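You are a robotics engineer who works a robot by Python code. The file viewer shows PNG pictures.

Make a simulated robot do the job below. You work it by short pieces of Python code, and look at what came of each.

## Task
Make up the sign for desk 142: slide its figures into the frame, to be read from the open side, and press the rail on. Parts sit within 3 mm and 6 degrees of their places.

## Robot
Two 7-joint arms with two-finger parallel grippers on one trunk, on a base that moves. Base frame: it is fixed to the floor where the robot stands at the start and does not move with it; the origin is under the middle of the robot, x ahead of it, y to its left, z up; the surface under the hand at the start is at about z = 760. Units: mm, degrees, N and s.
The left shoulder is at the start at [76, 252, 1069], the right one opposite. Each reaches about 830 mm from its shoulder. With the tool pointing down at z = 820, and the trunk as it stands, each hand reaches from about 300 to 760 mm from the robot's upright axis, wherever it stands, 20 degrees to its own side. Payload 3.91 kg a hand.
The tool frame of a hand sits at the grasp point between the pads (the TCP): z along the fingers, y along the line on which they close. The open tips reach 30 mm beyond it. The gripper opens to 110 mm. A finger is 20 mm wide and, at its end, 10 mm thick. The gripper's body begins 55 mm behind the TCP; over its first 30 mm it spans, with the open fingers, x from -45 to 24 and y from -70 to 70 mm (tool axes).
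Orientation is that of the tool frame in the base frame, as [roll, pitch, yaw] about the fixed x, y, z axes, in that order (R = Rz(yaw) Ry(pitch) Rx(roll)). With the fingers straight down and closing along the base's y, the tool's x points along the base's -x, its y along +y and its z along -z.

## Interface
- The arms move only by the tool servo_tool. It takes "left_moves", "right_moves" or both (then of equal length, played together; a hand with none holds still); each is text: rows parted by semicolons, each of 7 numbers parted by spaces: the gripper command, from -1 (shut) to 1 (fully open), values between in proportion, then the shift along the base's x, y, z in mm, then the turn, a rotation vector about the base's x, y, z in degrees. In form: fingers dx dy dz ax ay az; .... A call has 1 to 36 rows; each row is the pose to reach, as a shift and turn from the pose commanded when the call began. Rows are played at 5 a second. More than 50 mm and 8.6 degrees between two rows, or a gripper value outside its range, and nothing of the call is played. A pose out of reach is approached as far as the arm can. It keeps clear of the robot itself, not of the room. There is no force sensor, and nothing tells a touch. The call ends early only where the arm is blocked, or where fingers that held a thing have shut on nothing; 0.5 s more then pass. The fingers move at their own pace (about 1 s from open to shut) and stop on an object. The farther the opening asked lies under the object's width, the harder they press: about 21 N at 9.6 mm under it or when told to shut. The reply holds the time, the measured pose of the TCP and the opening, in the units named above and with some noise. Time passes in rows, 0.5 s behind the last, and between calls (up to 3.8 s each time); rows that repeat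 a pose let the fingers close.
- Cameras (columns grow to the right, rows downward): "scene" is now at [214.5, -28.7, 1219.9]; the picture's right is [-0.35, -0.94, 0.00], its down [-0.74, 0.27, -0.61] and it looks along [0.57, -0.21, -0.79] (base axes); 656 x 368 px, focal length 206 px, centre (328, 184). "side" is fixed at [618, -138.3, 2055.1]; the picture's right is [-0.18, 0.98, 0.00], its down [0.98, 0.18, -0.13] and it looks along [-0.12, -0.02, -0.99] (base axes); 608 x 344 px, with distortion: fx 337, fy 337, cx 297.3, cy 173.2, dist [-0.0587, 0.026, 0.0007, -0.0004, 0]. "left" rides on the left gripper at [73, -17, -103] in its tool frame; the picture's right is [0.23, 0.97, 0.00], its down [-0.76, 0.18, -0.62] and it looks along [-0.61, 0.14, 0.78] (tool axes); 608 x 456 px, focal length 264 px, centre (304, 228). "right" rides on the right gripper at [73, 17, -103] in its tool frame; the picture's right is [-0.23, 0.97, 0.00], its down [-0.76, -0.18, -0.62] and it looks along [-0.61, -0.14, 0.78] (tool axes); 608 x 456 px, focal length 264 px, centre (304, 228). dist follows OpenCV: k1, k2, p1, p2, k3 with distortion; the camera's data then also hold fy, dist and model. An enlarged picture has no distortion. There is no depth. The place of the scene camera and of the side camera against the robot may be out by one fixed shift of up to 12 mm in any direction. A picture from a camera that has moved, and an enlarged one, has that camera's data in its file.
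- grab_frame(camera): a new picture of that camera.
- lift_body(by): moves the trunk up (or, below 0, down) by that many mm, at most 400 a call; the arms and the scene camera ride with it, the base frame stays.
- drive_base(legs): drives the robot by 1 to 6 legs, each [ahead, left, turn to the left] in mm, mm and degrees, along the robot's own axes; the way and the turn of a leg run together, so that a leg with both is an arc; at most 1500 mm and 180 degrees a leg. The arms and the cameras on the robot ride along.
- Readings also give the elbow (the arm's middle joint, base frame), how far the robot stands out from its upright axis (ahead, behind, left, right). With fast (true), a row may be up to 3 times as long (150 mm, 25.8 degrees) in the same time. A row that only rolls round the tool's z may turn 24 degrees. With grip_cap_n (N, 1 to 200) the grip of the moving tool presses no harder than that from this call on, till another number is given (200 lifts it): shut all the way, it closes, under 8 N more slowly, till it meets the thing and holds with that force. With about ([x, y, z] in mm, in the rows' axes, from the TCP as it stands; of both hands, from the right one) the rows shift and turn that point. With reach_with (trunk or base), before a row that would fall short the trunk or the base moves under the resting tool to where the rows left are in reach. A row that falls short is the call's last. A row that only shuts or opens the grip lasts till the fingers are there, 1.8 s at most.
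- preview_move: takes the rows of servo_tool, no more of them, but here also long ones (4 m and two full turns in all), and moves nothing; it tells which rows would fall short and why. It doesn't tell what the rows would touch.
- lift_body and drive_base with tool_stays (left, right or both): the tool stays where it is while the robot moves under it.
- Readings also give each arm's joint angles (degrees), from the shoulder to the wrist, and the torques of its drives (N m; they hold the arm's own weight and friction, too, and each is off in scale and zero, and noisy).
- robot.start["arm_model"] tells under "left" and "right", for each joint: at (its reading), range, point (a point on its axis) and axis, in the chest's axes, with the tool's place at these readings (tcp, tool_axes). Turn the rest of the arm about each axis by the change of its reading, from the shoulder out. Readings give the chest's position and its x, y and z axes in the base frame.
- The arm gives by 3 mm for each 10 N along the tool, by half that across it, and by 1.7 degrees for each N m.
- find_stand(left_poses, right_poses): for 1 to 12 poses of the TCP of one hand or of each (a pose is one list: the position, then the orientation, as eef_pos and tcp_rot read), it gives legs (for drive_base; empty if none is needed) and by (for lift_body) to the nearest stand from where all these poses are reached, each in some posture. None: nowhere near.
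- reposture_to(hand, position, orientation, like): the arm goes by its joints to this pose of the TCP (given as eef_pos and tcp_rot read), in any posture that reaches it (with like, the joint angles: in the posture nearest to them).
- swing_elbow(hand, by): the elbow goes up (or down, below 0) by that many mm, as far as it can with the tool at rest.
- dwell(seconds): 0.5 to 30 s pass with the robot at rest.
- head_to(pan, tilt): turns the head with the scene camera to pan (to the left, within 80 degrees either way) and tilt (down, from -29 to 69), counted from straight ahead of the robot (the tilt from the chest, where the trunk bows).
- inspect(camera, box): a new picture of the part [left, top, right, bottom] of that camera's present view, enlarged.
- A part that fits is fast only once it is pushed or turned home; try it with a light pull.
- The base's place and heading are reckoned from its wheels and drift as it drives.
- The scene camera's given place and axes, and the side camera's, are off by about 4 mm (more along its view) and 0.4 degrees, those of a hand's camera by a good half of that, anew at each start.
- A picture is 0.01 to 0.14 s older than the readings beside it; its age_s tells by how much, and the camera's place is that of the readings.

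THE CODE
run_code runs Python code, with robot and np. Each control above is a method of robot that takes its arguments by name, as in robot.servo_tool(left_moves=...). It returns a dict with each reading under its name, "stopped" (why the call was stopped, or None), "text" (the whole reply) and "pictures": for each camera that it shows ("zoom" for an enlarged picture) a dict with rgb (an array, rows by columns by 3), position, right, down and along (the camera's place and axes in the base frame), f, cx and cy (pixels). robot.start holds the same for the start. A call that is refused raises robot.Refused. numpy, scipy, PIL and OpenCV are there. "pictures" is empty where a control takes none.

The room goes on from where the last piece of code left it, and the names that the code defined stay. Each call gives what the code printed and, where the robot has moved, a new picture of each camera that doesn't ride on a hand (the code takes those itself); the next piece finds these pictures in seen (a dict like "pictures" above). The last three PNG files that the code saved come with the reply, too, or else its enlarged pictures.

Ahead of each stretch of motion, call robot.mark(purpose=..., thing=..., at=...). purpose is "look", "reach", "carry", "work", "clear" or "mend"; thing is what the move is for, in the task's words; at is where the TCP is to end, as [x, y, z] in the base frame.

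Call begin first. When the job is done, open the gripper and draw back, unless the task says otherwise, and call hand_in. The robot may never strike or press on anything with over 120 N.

Request:
begin()

```text
The code runs in /workdir/runs/start0.
time_s: 0.0
left_eef_pos: [478.8, -44.3, 1048.2]
left_tcp_rot: [180.0, 0.0, -179.8]
left_finger_gap: 110.1
left_joint angles: [141.9, 4.2, -86.5, 80.6, -70.9, 97.9, -101.7]
left_joint torques: [16.52, 2.2, 7.28, -2.06, 0.11, -0.05, 0.07]
left_elbow: [389.3, 248.4, 1185.2]
right_eef_pos: [388.7, -465.9, 1011.3]
right_tcp_rot: [-180.0, 0.0, 180.0]
right_finger_gap: 109.8
right_joint angles: [34.9, 104.9, 10.0, 113.8, -71.0, 95.6, -154.3]
right_joint torques: [9.46, 14.47, 10.79, -2.45, 0.03, -0.02, -0.06]
right_elbow: [98.9, -572.1, 1161.8]
trunk travel left (down, up): [-332.0, 182.0]
robot x, y, heading: [-0.8, -1.5, -0.1]
stands out: [523.0, 310.0, 317.0, 646.0]
chest position: [59.2, 0.1, 1080.7]
chest axes: [[0.8497, 0.0, -0.5273], [0.0, 1.0, 0.0], [0.5273, 0.0, 0.8497]]
head pan, tilt: [-20.3, 52.3]
at 0 s; pictures: scene, side
```

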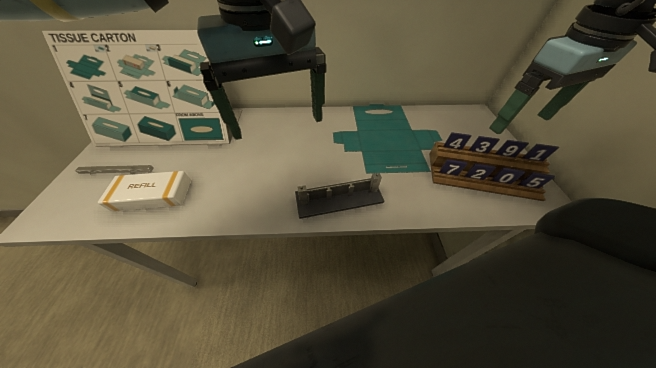

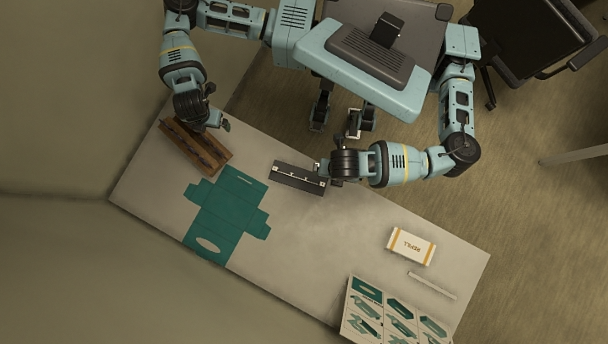

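```python
from PIL import Image
import json
def save(p,name,scale=1):
    im=Image.fromarray(p['rgb'])
    if scale!=1: im=im.resize((int(im.width*scale),int(im.height*scale)),Image.LANCZOS)
    im.save(name)
def info(p): print({k:(v if k!='rgb' else v.shape) for k,v in p.items()})
print(robot.start.keys())
print(robot.start['arm_model'])
for c,p in robot.start['pictures'].items(): info(p)
Z={}
for n,(c,b) in {'frame':('scene',[280,160,400,228]),'rack':('scene',[420,120,570,205]),'rail':('scene',[60,140,200,220])}.items():
    r=robot.inspect(camera=c,box=b); Z[n]=r['pictures']['zoom']; info(Z[n]); save(Z[n],n+'.png')
```

```text
dict_keys(['stopped', 'text', 'time_s', 'left_eef_pos', 'left_tcp_rot', 'left_finger_gap', 'left_joint angles', 'left_joint torques', 'left_elbow', 'right_eef_pos', 'right_tcp_rot', 'right_finger_gap', 'right_joint angles', 'right_joint torques', 'right_elbow', 'trunk travel left (down, up)', 'robot x, y, heading', 'stands out', 'chest position', 'chest axes', 'head pan, tilt', 'pictures', 'arm_model'])
{'left': {'at': [141.87, 4.24, -86.51, 80.59, -70.95, 97.86, -101.66], 'range': [[-66.0, 170.0], [-23.0, 147.0], [-147.0, 147.0], [2.0, 144.0], [-164.0, 164.0], [-115.0, 115.0], [-172.0, 172.0]], 'point': [[20.0, 182.0, 0.0], [20.0, 252.0, 0.0], [81.5, 259.4, 78.3], [224.9, 246.7, 263.9], [252.8, 158.5, 308.6], [273.3, -44.1, 355.1], [302.4, -44.2, 308.4]], 'axis': [[0.0, -1.0, 0.0], [-0.7866, 0.0, 0.6175], [-0.6158, -0.0739, -0.7844], [0.7879, -0.0607, -0.6128], [-0.0984, 0.9699, -0.2227], [0.8318, 0.203, 0.5167], [-0.5277, 0.0004, 0.8494]], 'slides': [False, False, False, False, False, False, False], 'tcp': [373.6, -44.2, 193.7], 'tool_axes': [[-0.8494, -0.0009, -0.5277], [-0.0006, 1.0, -0.0008], [0.5277, -0.0004, -0.8494]]}, 'right': {'at': [34.93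, 104.86, 10.02, 113.84, -71.03, 95.64, -154.29], 'range': [[-66.0, 170.0], [-23.0, 147.0], [-147.0, 147.0], [2.0, 144.0], [-164.0, 164.0], [-115.0, 115.0], [-172.0, 172.0]], 'point': [[20.0, -182.0, 0.0], [20.0, -252.0, 0.0], [5.3, -348.5, 21.0], [-7.5, -572.3, 91.0], [66.8, -555.9, 160.1], [215.1, -465.7, 276.4], [244.1, -465.7, 229.7]], 'axis': [[0.0, -1.0, 0.0], [-0.8199, 0.0, -0.5726], [-0.1469, -0.9665, 0.2103], [-0.6876, 0.2526, 0.6807], [0.7097, 0.4315, 0.5568], [-0.3683, 0.9011, -0.2288], [0.5279, 0.0001, -0.8493]], 'slides': [False, False, False, False, False, False, False], 'tcp': [315.4, -465.7, 115.0], 'tool_axes': [[-0.8493, 0.0001, -0.5279], [0.0001, 1.0, 0.0002], [0.5279, 0.0001, -0.8493]]}}
{'position': array([ 214.5,  -28.7, 1219.9]), 'right': array([-0.3472, -0.9378,  0.    ]), 'down': array([-0.7419,  0.2747, -0.6117]), 'along': array([ 0.5736, -0.2124, -0.7911]), 'f': 205.9, 'cx': 328.0, 'cy': 184.0, 'age_s': 0.046, 'rgb': (368, 656, 3)}
{'position': array([ 314.7, -449.5, 1113.3]), 'right': array([ 0.2263,  0.974 , -0.    ]), 'down': array([ 0.7613, -0.1769,  0.6238]), 'along': array([ 0.6075, -0.1413, -0.7815]), 'f': 263.6, 'cx': 304.0, 'cy': 228.0, 'age_s': 0.026, 'rgb': (456, 608, 3)}
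{'position': array([ 402.8,  -60.7, 1149.6]), 'right': array([-2.290e-01,  9.734e-01,  5.000e-04]), 'down': array([0.761 , 0.1786, 0.6237]), 'along': array([ 0.607 ,  0.1432, -0.7816]), 'f': 263.6, 'cx': 304.0, 'cy': 228.0, 'age_s': 0.023, 'rgb': (456, 608, 3)}
{'position': array([ 618. , -138.3, 2055.1]), 'right': array([-0.1797,  0.9837,  0.    ]), 'down': array([ 0.9758,  0.1782, -0.127 ]), 'along': array([-0.125 , -0.0228, -0.9919]), 'f': 337.0, 'cx': 297.3, 'cy': 173.2, 'fy': 337.0, 'dist': array([-0.0587,  0.026 ,  0.0007, -0.0004,  0.    ]), 'model': 'radial', 'age_s': 0.025, 'rgb': (344, 608, 3)}
{'position': array([ 214.5,  -28.7, 1219.9]), 'right': array([-0.3472, -0.9378,  0.    ]), 'down': array([-0.7419,  0.2747, -0.6117]), 'along': array([ 0.5736, -0.2124, -0.7911]), 'f': 1114.3, 'cx': 263.1, 'cy': 129.9, 'age_s': 0.046, 'rgb': (368, 656, 3)}
{'position': array([ 214.5,  -28.7, 1219.9]), 'right': array([-0.3472, -0.9378,  0.    ]), 'down': array([-0.7419,  0.2747, -0.6117]), 'along': array([ 0.5736, -0.2124, -0.7911]), 'f': 891.4, 'cx': -395.0, 'cy': 277.1, 'age_s': 0.046, 'rgb': (368, 656, 3)}
{'position': array([ 214.5,  -28.7, 1219.9]), 'right': array([-0.3472, -0.9378,  0.    ]), 'down': array([-0.7419,  0.2747, -0.6117]), 'along': array([ 0.5736, -0.2124, -0.7911]), 'f': 947.1, 'cx': 1238.8, 'cy': 202.4, 'age_s': 0.046, 'rgb': (368, 656, 3)}
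at 0 s; pictures: frame.png, rack.png, rail.png
```

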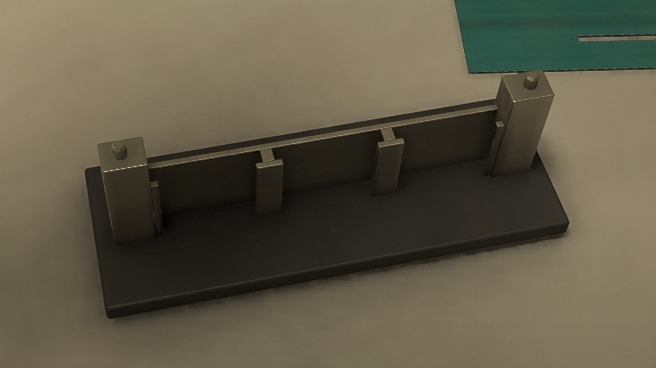

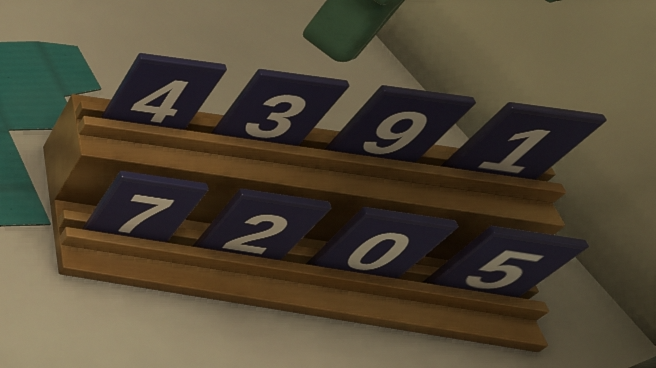

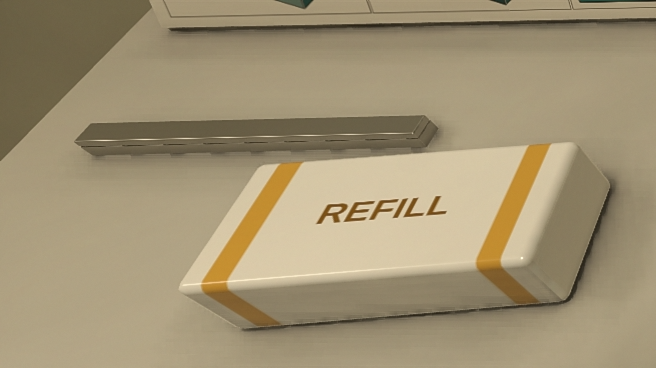

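```python
for n,(c,b) in {'sframe':('side',[255,150,345,201]),'srack':('side',[140,110,260,180]),'srail':('side',[380,250,480,310])}.items():
    r=robot.inspect(camera=c,box=b); Z[n]=r['pictures']['zoom']; info(Z[n]); save(Z[n],n+'.png',2)
```

```text
{'position': array([ 618. , -138.3, 2055.1]), 'right': array([-0.1797,  0.9837,  0.    ]), 'down': array([ 0.9758,  0.1782, -0.127 ]), 'along': array([-0.125 , -0.0228, -0.9919]), 'f': 2272.5, 'cx': 285.6, 'cy': 157.2, 'age_s': 0.025, 'rgb': (346, 608, 3)}
{'position': array([ 618. , -138.3, 2055.1]), 'right': array([-0.1797,  0.9837,  0.    ]), 'down': array([ 0.9758,  0.1782, -0.127 ]), 'along': array([-0.125 , -0.0228, -0.9919]), 'f': 1641.8, 'cx': 783.2, 'cy': 312.4, 'age_s': 0.025, 'rgb': (346, 608, 3)}
{'position': array([ 618. , -138.3, 2055.1]), 'right': array([-0.1797,  0.9837,  0.    ]), 'down': array([ 0.9758,  0.1782, -0.127 ]), 'along': array([-0.125 , -0.0228, -0.9919]), 'f': 1862.9, 'cx': -442.8, 'cy': -427.1, 'age_s': 0.025, 'rgb': (346, 608, 3)}
at 0 s; pictures: sframe.png, srack.png, srail.png
```

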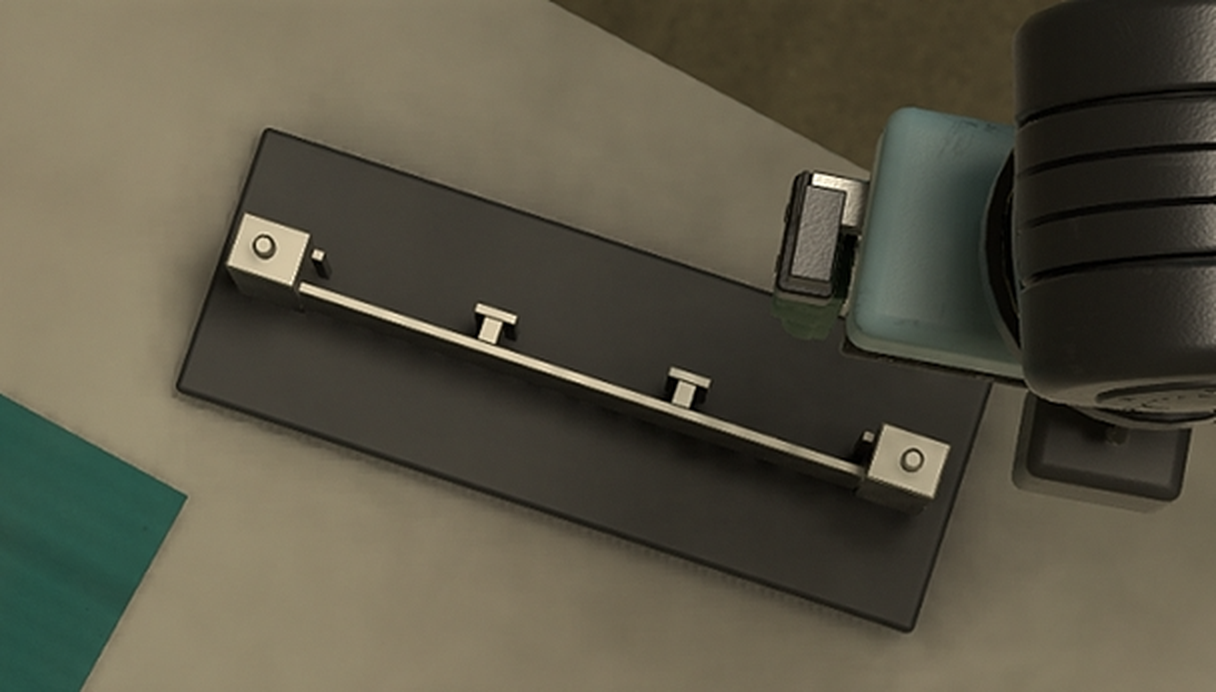

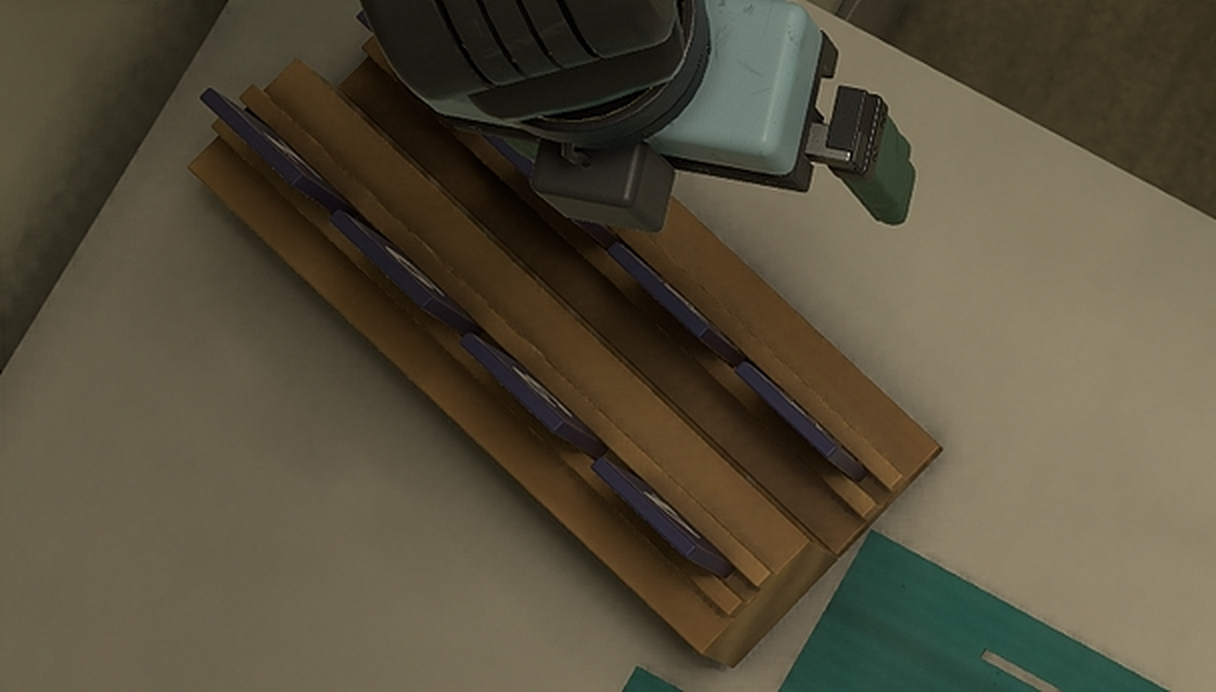

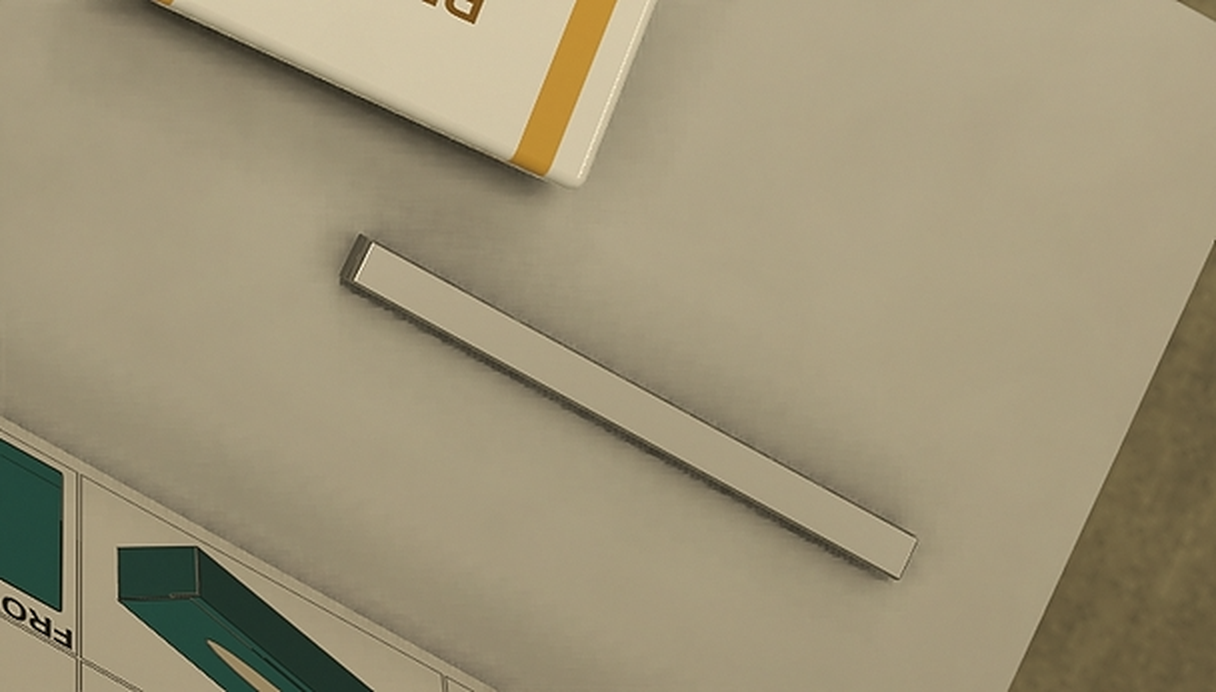

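```python
for c in ['left','right']:
    r=robot.grab_frame(camera=c); Z[c+'0']=r['pictures'][c]; save(Z[c+'0'],c+'0.png',2)
```

```text
at 0 s; pictures: left0.png, right0.png
```

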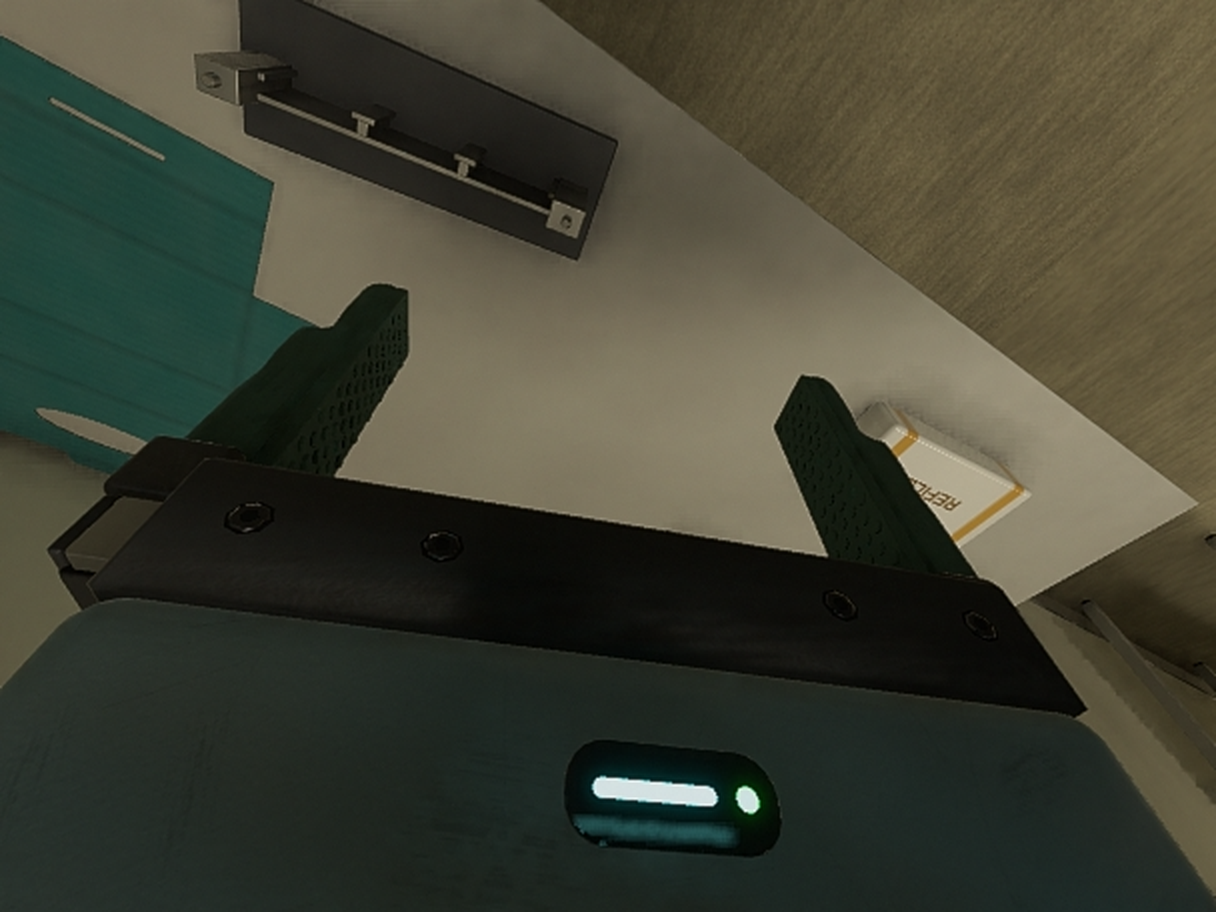

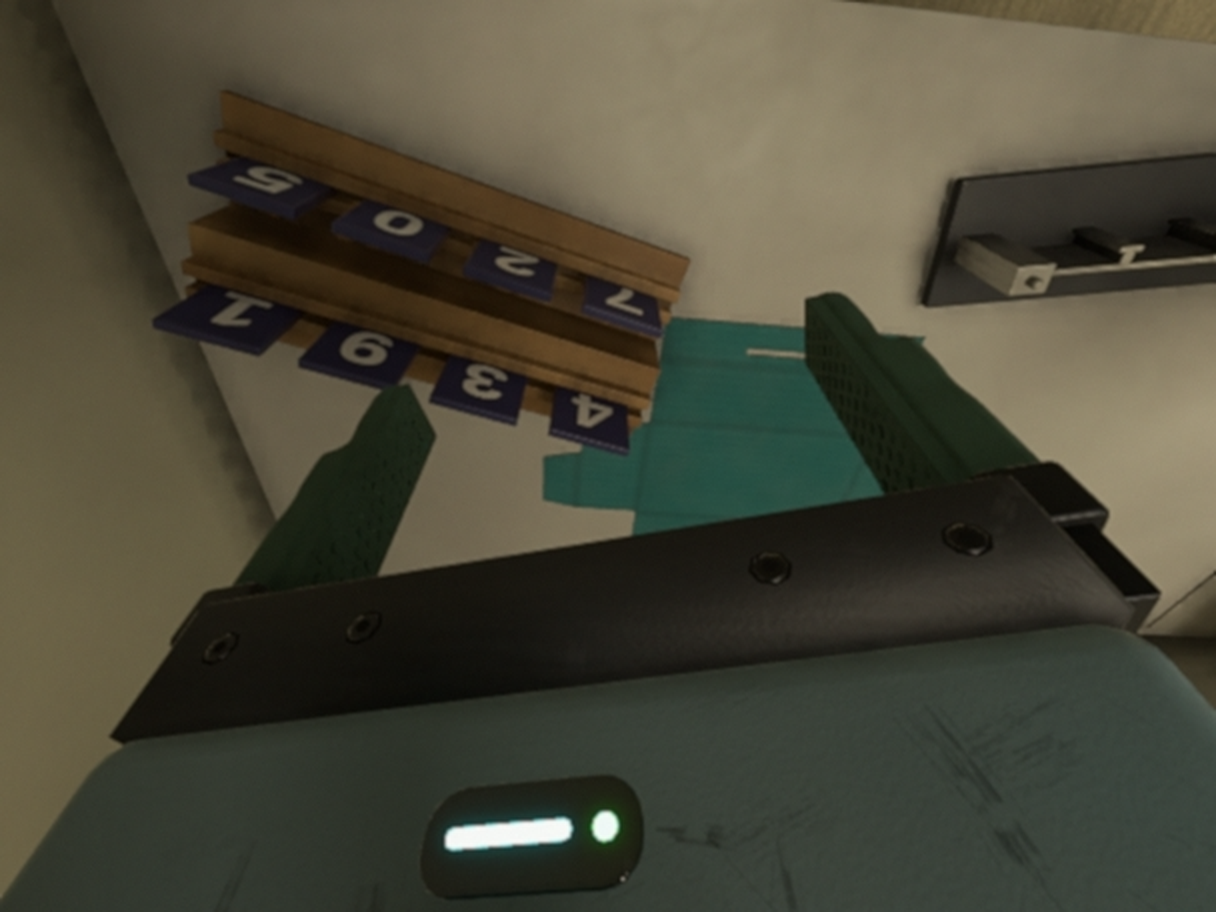

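```python
def zoom(n,c,b,s=2):
    r=robot.inspect(camera=c,box=b); Z[n]=r['pictures']['zoom']; save(Z[n],n+'.png',s); return Z[n]
zoom('lframe','left',[90,0,320,172])
zoom('rrack','right',[65,30,355,247])
zoom('rframe','right',[450,60,608,178])
for n in ['lframe','rrack','rframe']: info(Z[n])
```

```text
{'position': array([ 402.8,  -60.7, 1149.6]), 'right': array([-2.290e-01,  9.734e-01,  5.000e-04]), 'down': array([0.761 , 0.1786, 0.6237]), 'along': array([ 0.607 ,  0.1432, -0.7816]), 'f': 696.9, 'cx': 565.7, 'cy': 602.7, 'age_s': 0.023, 'rgb': (456, 608, 3)}
{'position': array([ 314.7, -449.5, 1113.3]), 'right': array([ 0.2263,  0.974 , -0.    ]), 'down': array([ 0.7613, -0.1769,  0.6238]), 'along': array([ 0.6075, -0.1413, -0.7815]), 'f': 552.7, 'cx': 501.1, 'cy': 415.6, 'age_s': 0.026, 'rgb': (456, 608, 3)}
{'position': array([ 314.7, -449.5, 1113.3]), 'right': array([ 0.2263,  0.974 , -0.    ]), 'down': array([ 0.7613, -0.1769,  0.6238]), 'along': array([ 0.6075, -0.1413, -0.7815]), 'f': 1014.5, 'cx': -561.8, 'cy': 647.4, 'age_s': 0.026, 'rgb': (456, 608, 3)}
at 0 s; pictures: lframe.png, rrack.png, rframe.png
```

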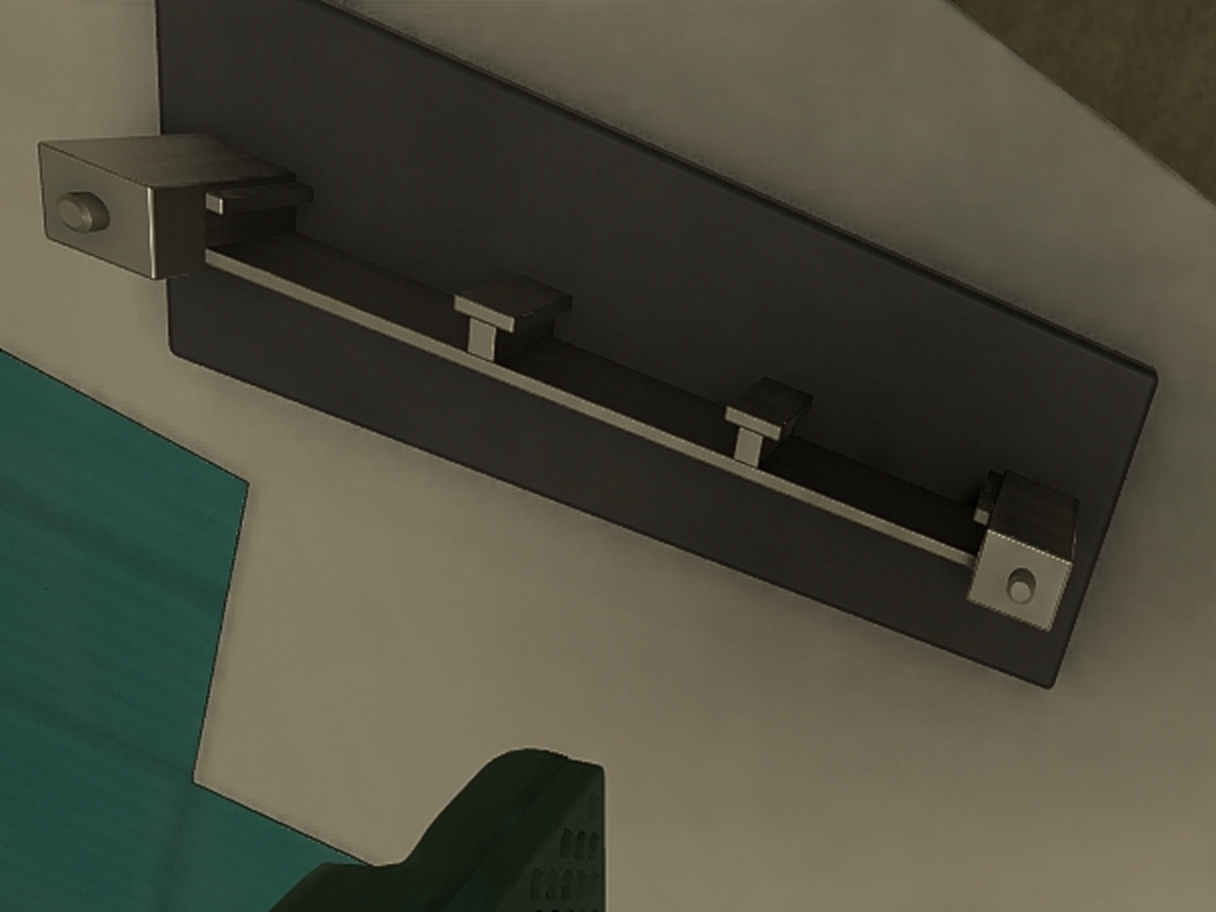

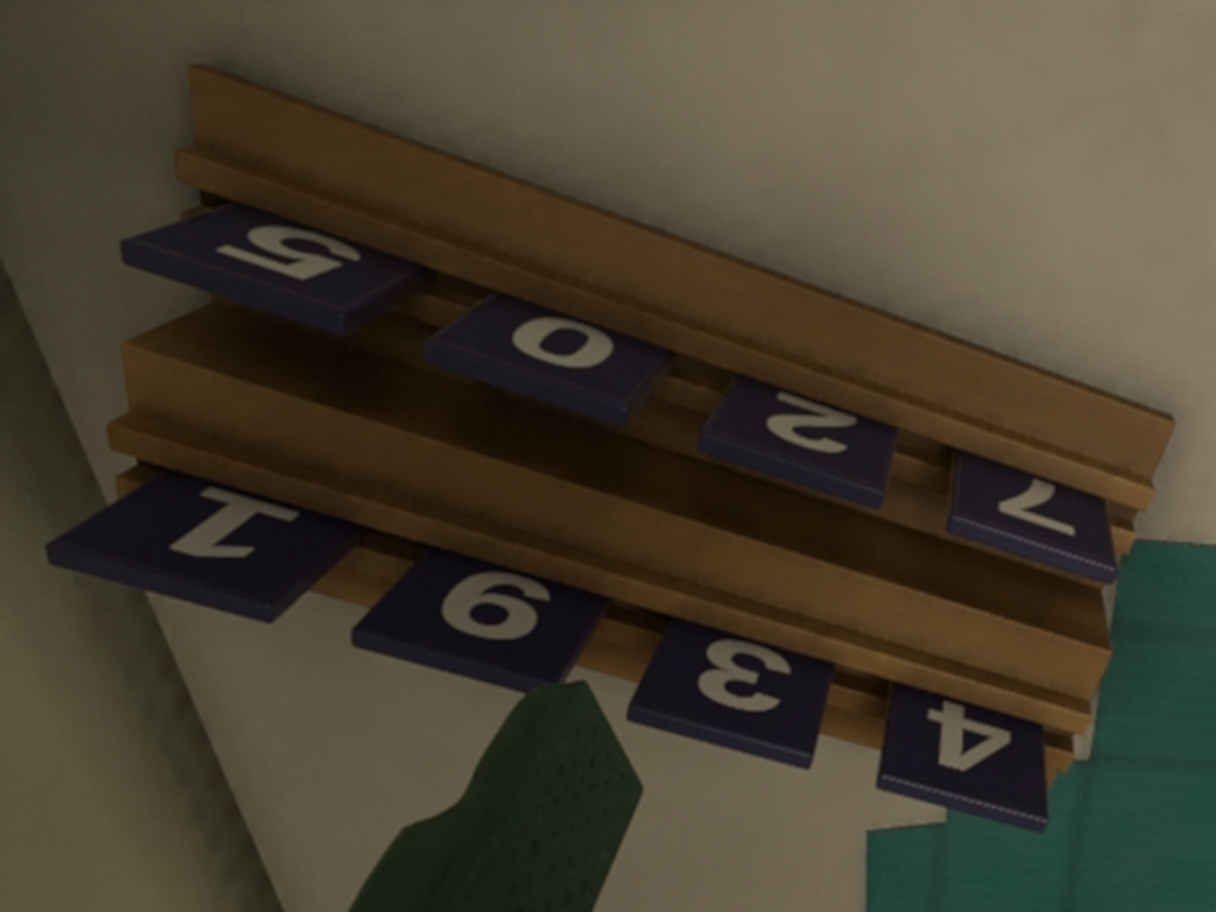

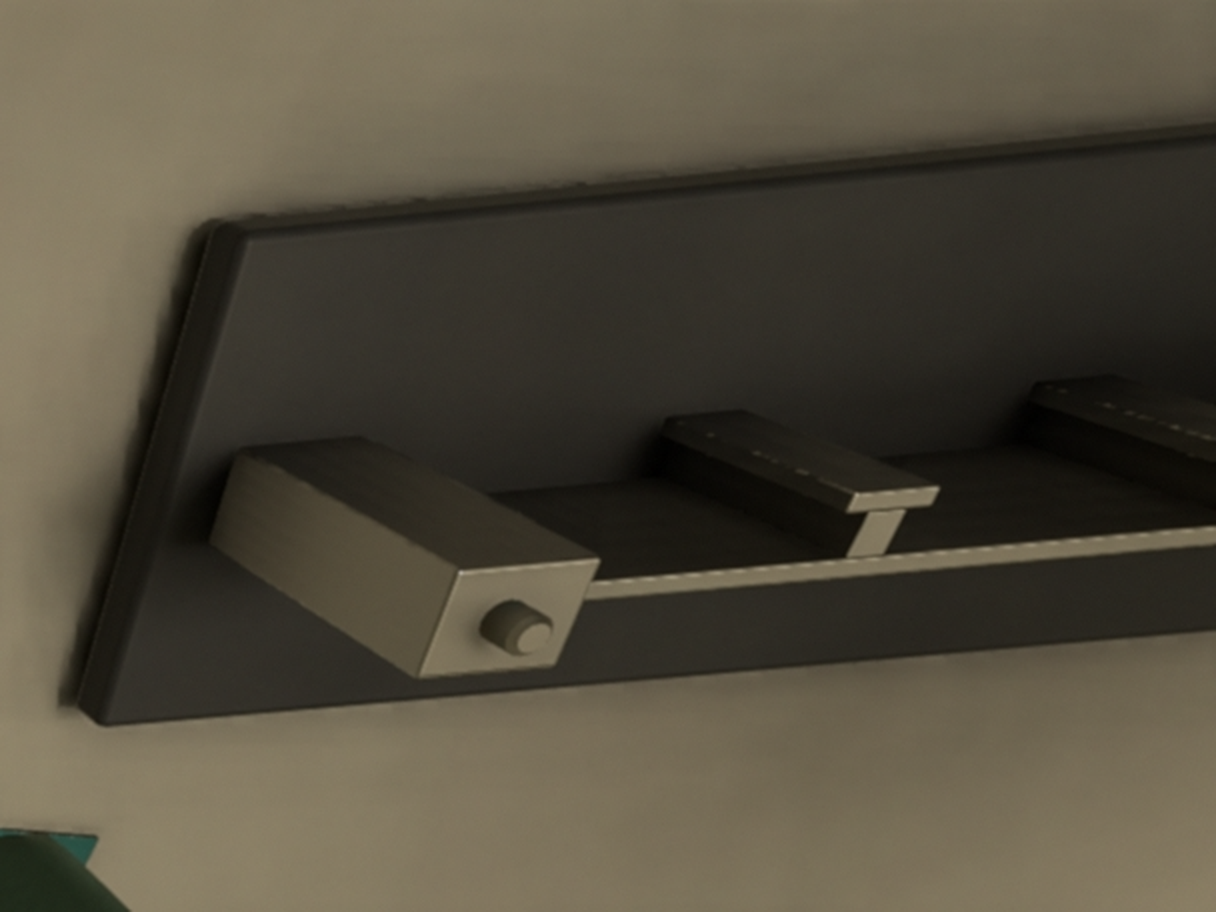

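```python
def ray(p,u,v):
    d=p['along']+p['right']*(u-p['cx'])/p['f']+p['down']*(v-p['cy'])/p['f']
    return np.array(p['position'],float),d/np.linalg.norm(d)
def proj(p,X):
    d=np.array(X,float)-p['position']
    return np.stack([p['cx']+p['f']*(d@p['right'])/(d@p['along']),p['cy']+p['f']*(d@p['down'])/(d@p['along'])],-1)
def tri(obs):
    A=np.zeros((3,3));b=np.zeros(3);rs=[]
    for n,u,v,s in obs:
        o,d=ray(Z[n],u/s,v/s);M=np.eye(3)-np.outer(d,d);A+=M;b+=M@o;rs.append((o,M))
    X=np.linalg.solve(A,b)
    return X.round(1),[round(float(np.linalg.norm(M@(X-o))),1) for o,M in rs]
def onz(n,u,v,s,z):
    o,d=ray(Z[n],u/s,v/s);return (o+d*(z-o[2])/d[2]).round(1)
np.set_printoptions(suppress=True,precision=2,linewidth=150)
print('pegR',tri([('frame',532,76,1),('sframe',263,244,2),('lframe',72,211,2),('rframe',534,638,2)]))
print('pegR hands',tri([('lframe',72,211,2),('rframe',534,638,2)]))
print('pegL',tri([('frame',119,145,1),('sframe',913,459,2),('lframe',1020,590,2)]))
print('postR front-inner',tri([('frame',514,100,1),('sframe',310,234,2),('lframe',148,187,2),('rframe',599,559,2)]),tri([('lframe',148,187,2),('rframe',599,559,2)]))
print('postR front-outer',tri([('frame',554,95,1),('sframe',247,214,2),('lframe',39,144,2),('rframe',458,572,2)]),tri([('lframe',39,144,2),('rframe',458,572,2)]))
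print('T1 front -y',tri([('frame',403,139,1),('sframe',477,304,2),('lframe',455,295,2),('rframe',854,493,2)]),tri([('lframe',455,295,2),('rframe',854,493,2)]))
print('base back R',tri([('sframe',177,389,2),('lframe',171,353,2),('rframe',103,724,2)]),tri([('lframe',171,353,2),('rframe',103,724,2)]))
print('carton corner',tri([('frame',469,73,1),('sframe',187,496,2),('lframe',248,484,2),('rframe',98,835,2)]),tri([('lframe',248,484,2),('rframe',98,835,2)]))
save(Z['frame'],'frame.png',2);save(Z['rack'],'rack.png',2);save(Z['rail'],'rail.png',2)
```

```text
pegR (array([ 465.6, -249.4,  842.4]), [7.8, 4.7, 6.9, 3.4])
pegR hands (array([ 466.5, -247.8,  834.6]), [2.7, 2.7])
pegL (array([486.8, -67.5, 858.3]), [2.4, 3.2, 5.1])
postR front-inner (array([ 459.8, -238.5,  836.2]), [8.4, 4.4, 6.8, 3.9]) (array([ 460.4, -237. ,  827.8]), [2.4, 2.4])
postR front-outer (array([ 457.3, -256.7,  835.5]), [7.8, 4.3, 6.6, 3.6]) (array([ 458.2, -255.4,  827.4]), [2.4, 2.4])
T1 front -y (array([ 468. , -191.4,  818.2]), [9.1, 4.2, 6.8, 4.7]) (array([ 468.4, -189.3,  808.7]), [2.3, 2.3])
base back R (array([ 500.4, -271.7,  771.6]), [3.8, 3.6, 3.2]) (array([ 503.1, -270.3,  768.6]), [2.3, 2.3])
carton corner (array([ 530.3, -263.8,  767.5]), [8.2, 4.3, 6.9, 3.5]) (array([ 532.2, -262.5,  757.8]), [2.3, 2.3])
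at 0 s; pictures: frame.png, rack.png, rail.png
```

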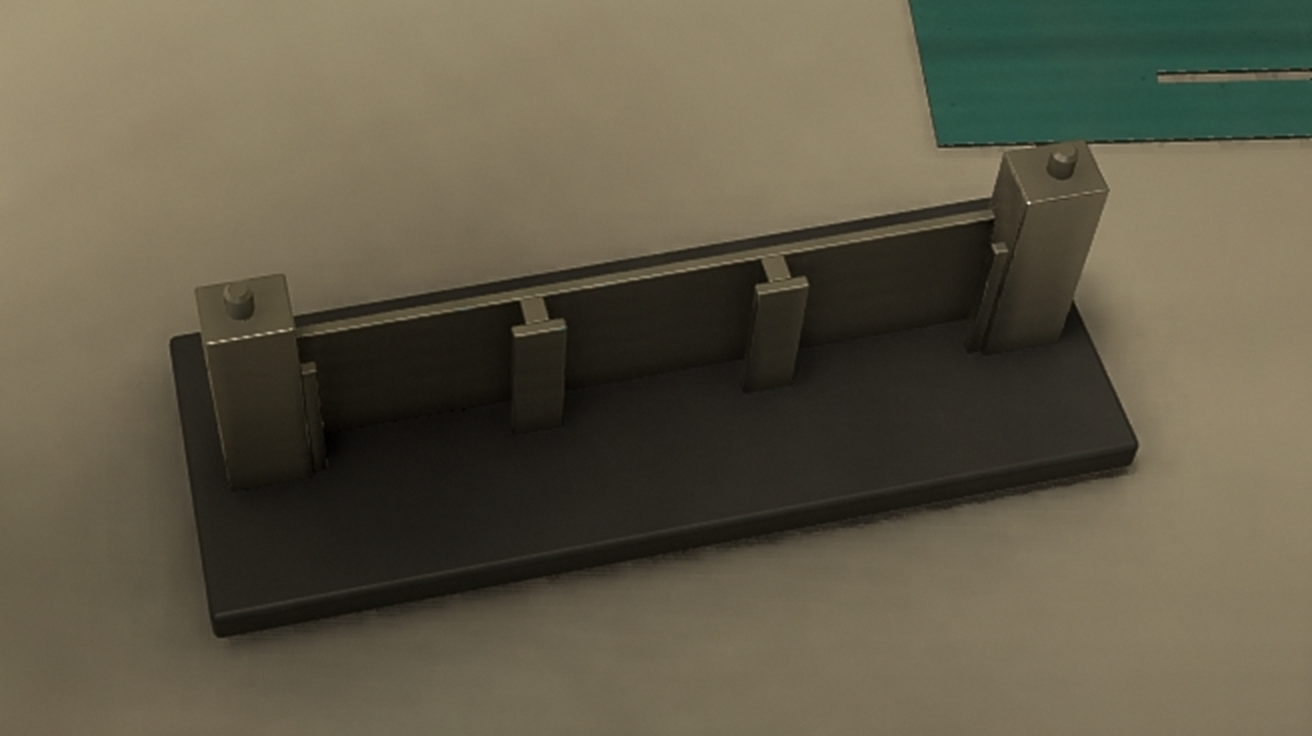

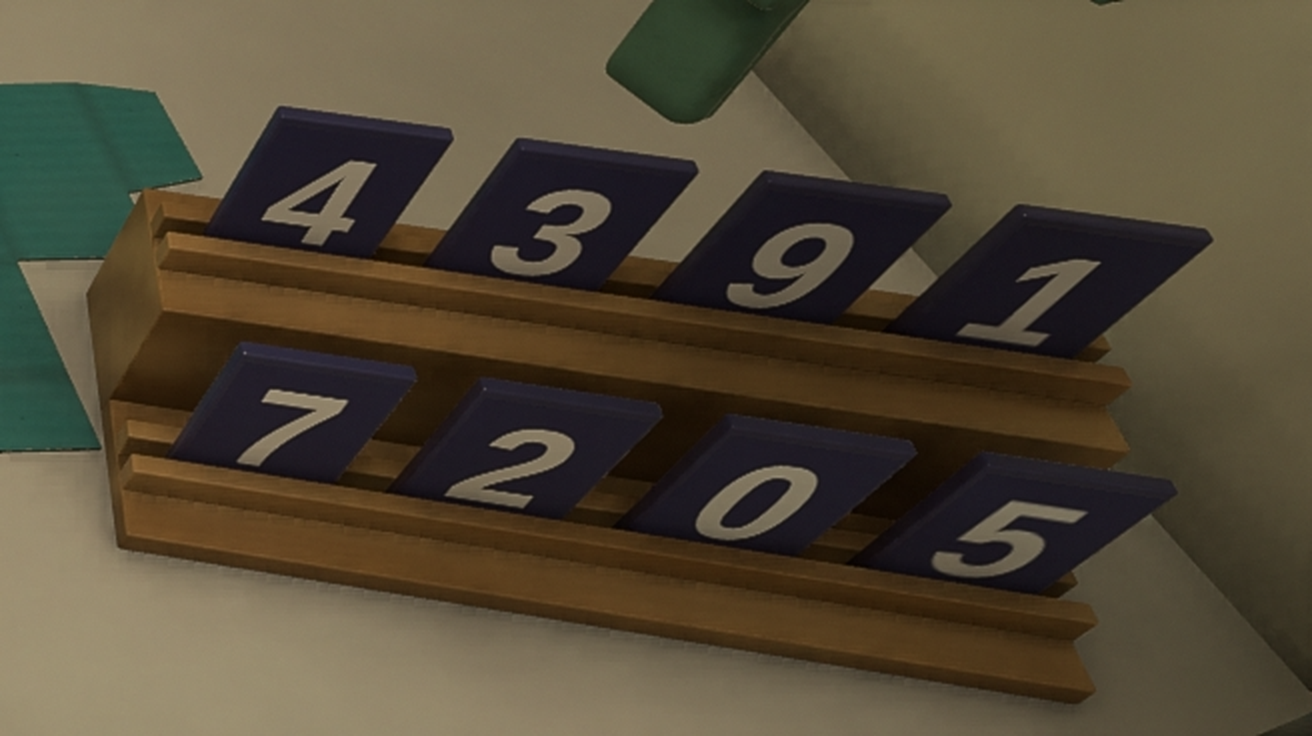

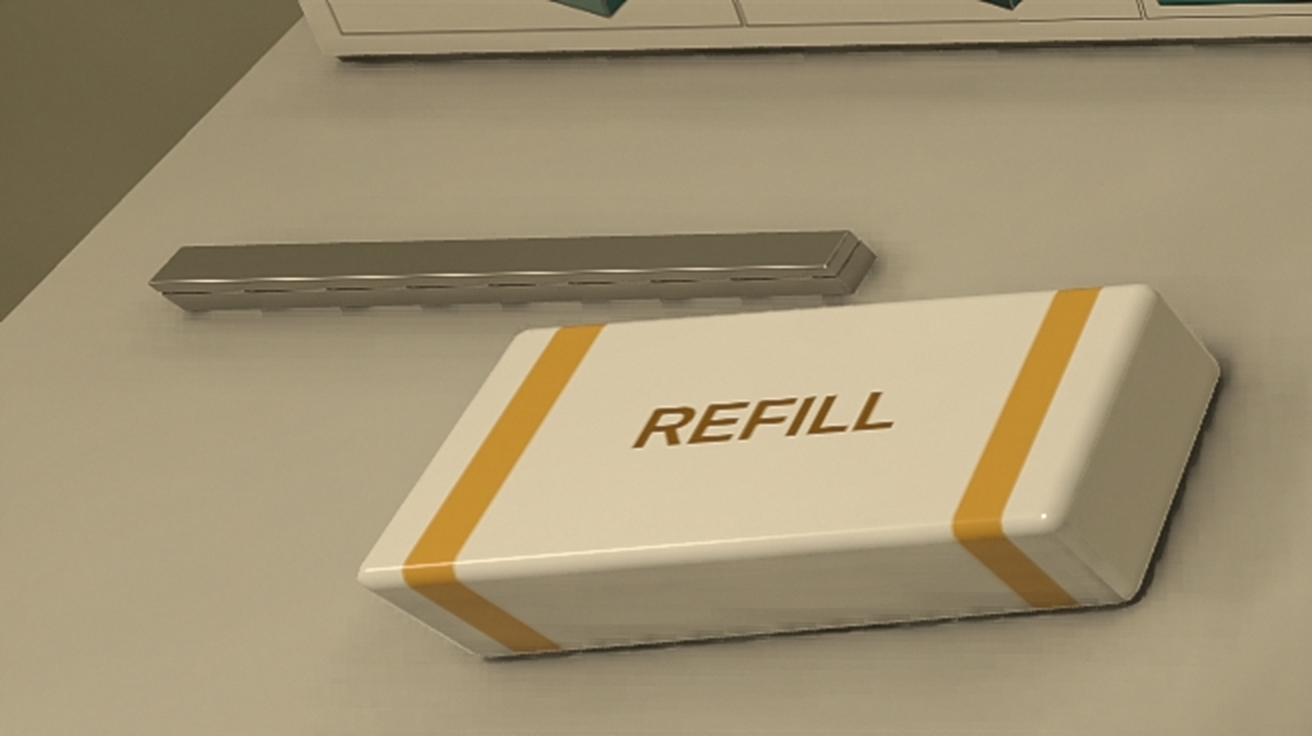

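```python
zoom('rackA','scene',[425,125,515,190])
zoom('rackB','scene',[485,135,575,203])
zoom('srackA','side',[170,135,250,180])
```

```text
at 0 s; pictures: rackA.png, rackB.png, srackA.png
```

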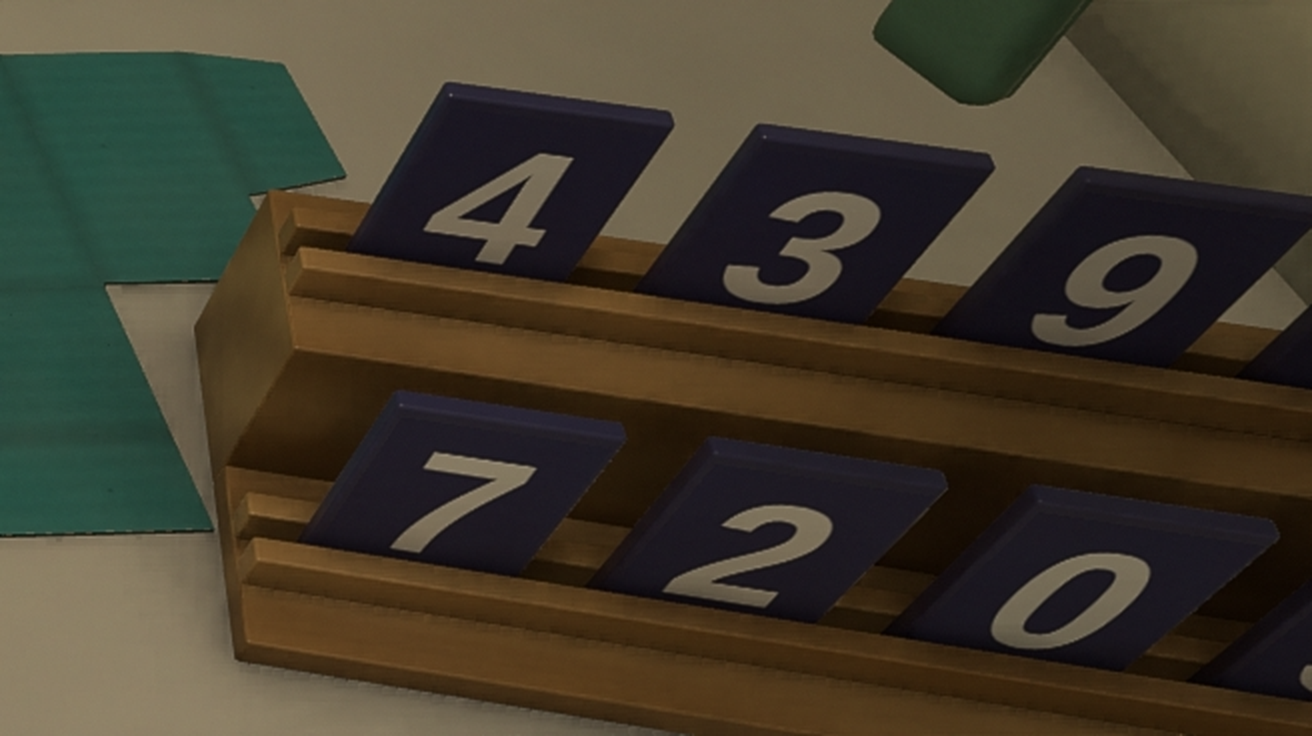

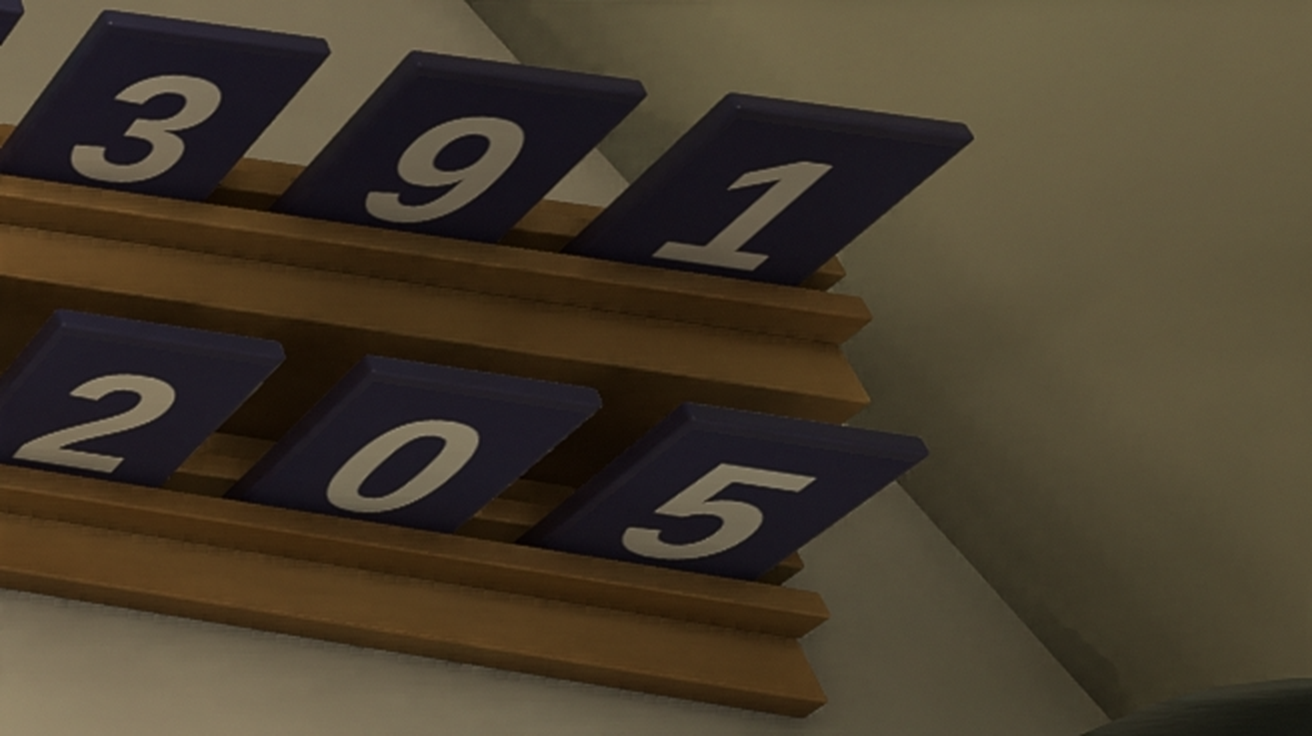

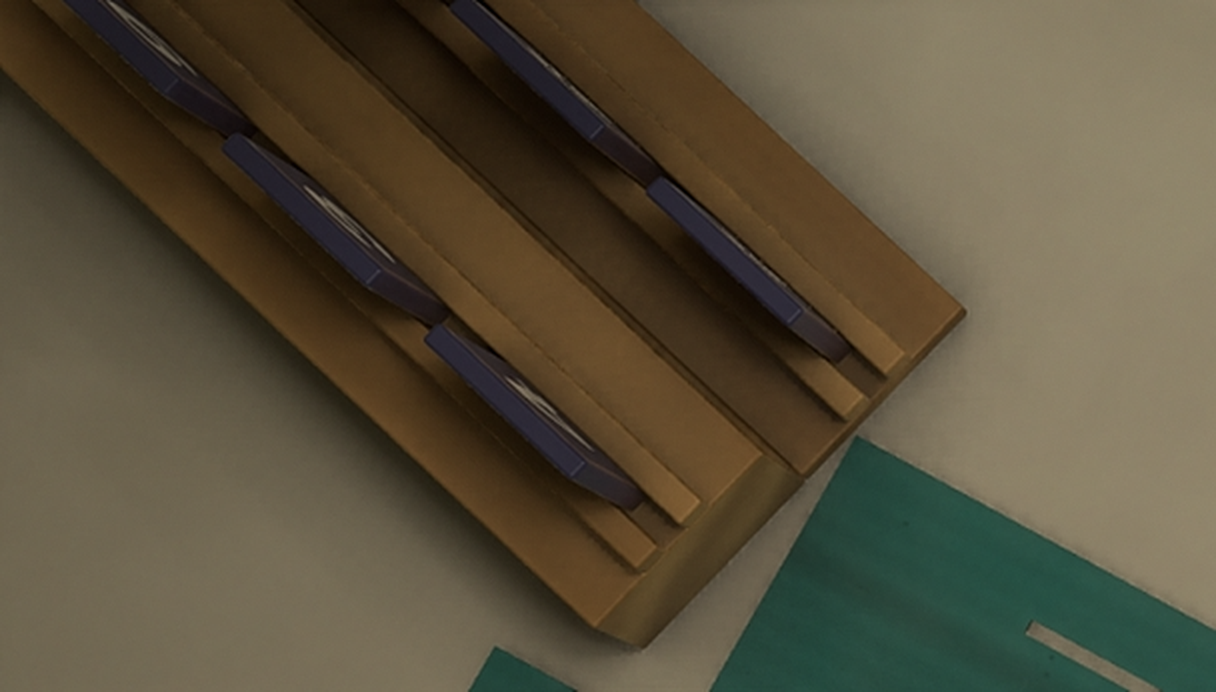

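```python
zoom('lfing','scene',[200,60,345,145])
zoom('rfing','scene',[480,70,600,140])
print(robot.find_stand(left_poses=[[790,330,795,180,0,-110]]))
```

```text
{'stopped': None, 'text': 'legs: [[225.0, 0.0, 0.0]]\nby: 0.0', 'legs': [[225.0, 0.0, 0.0]], 'by': 0.0, 'pictures': {}}
at 0 s; pictures: scene, side, lfing.png, rfing.png
```

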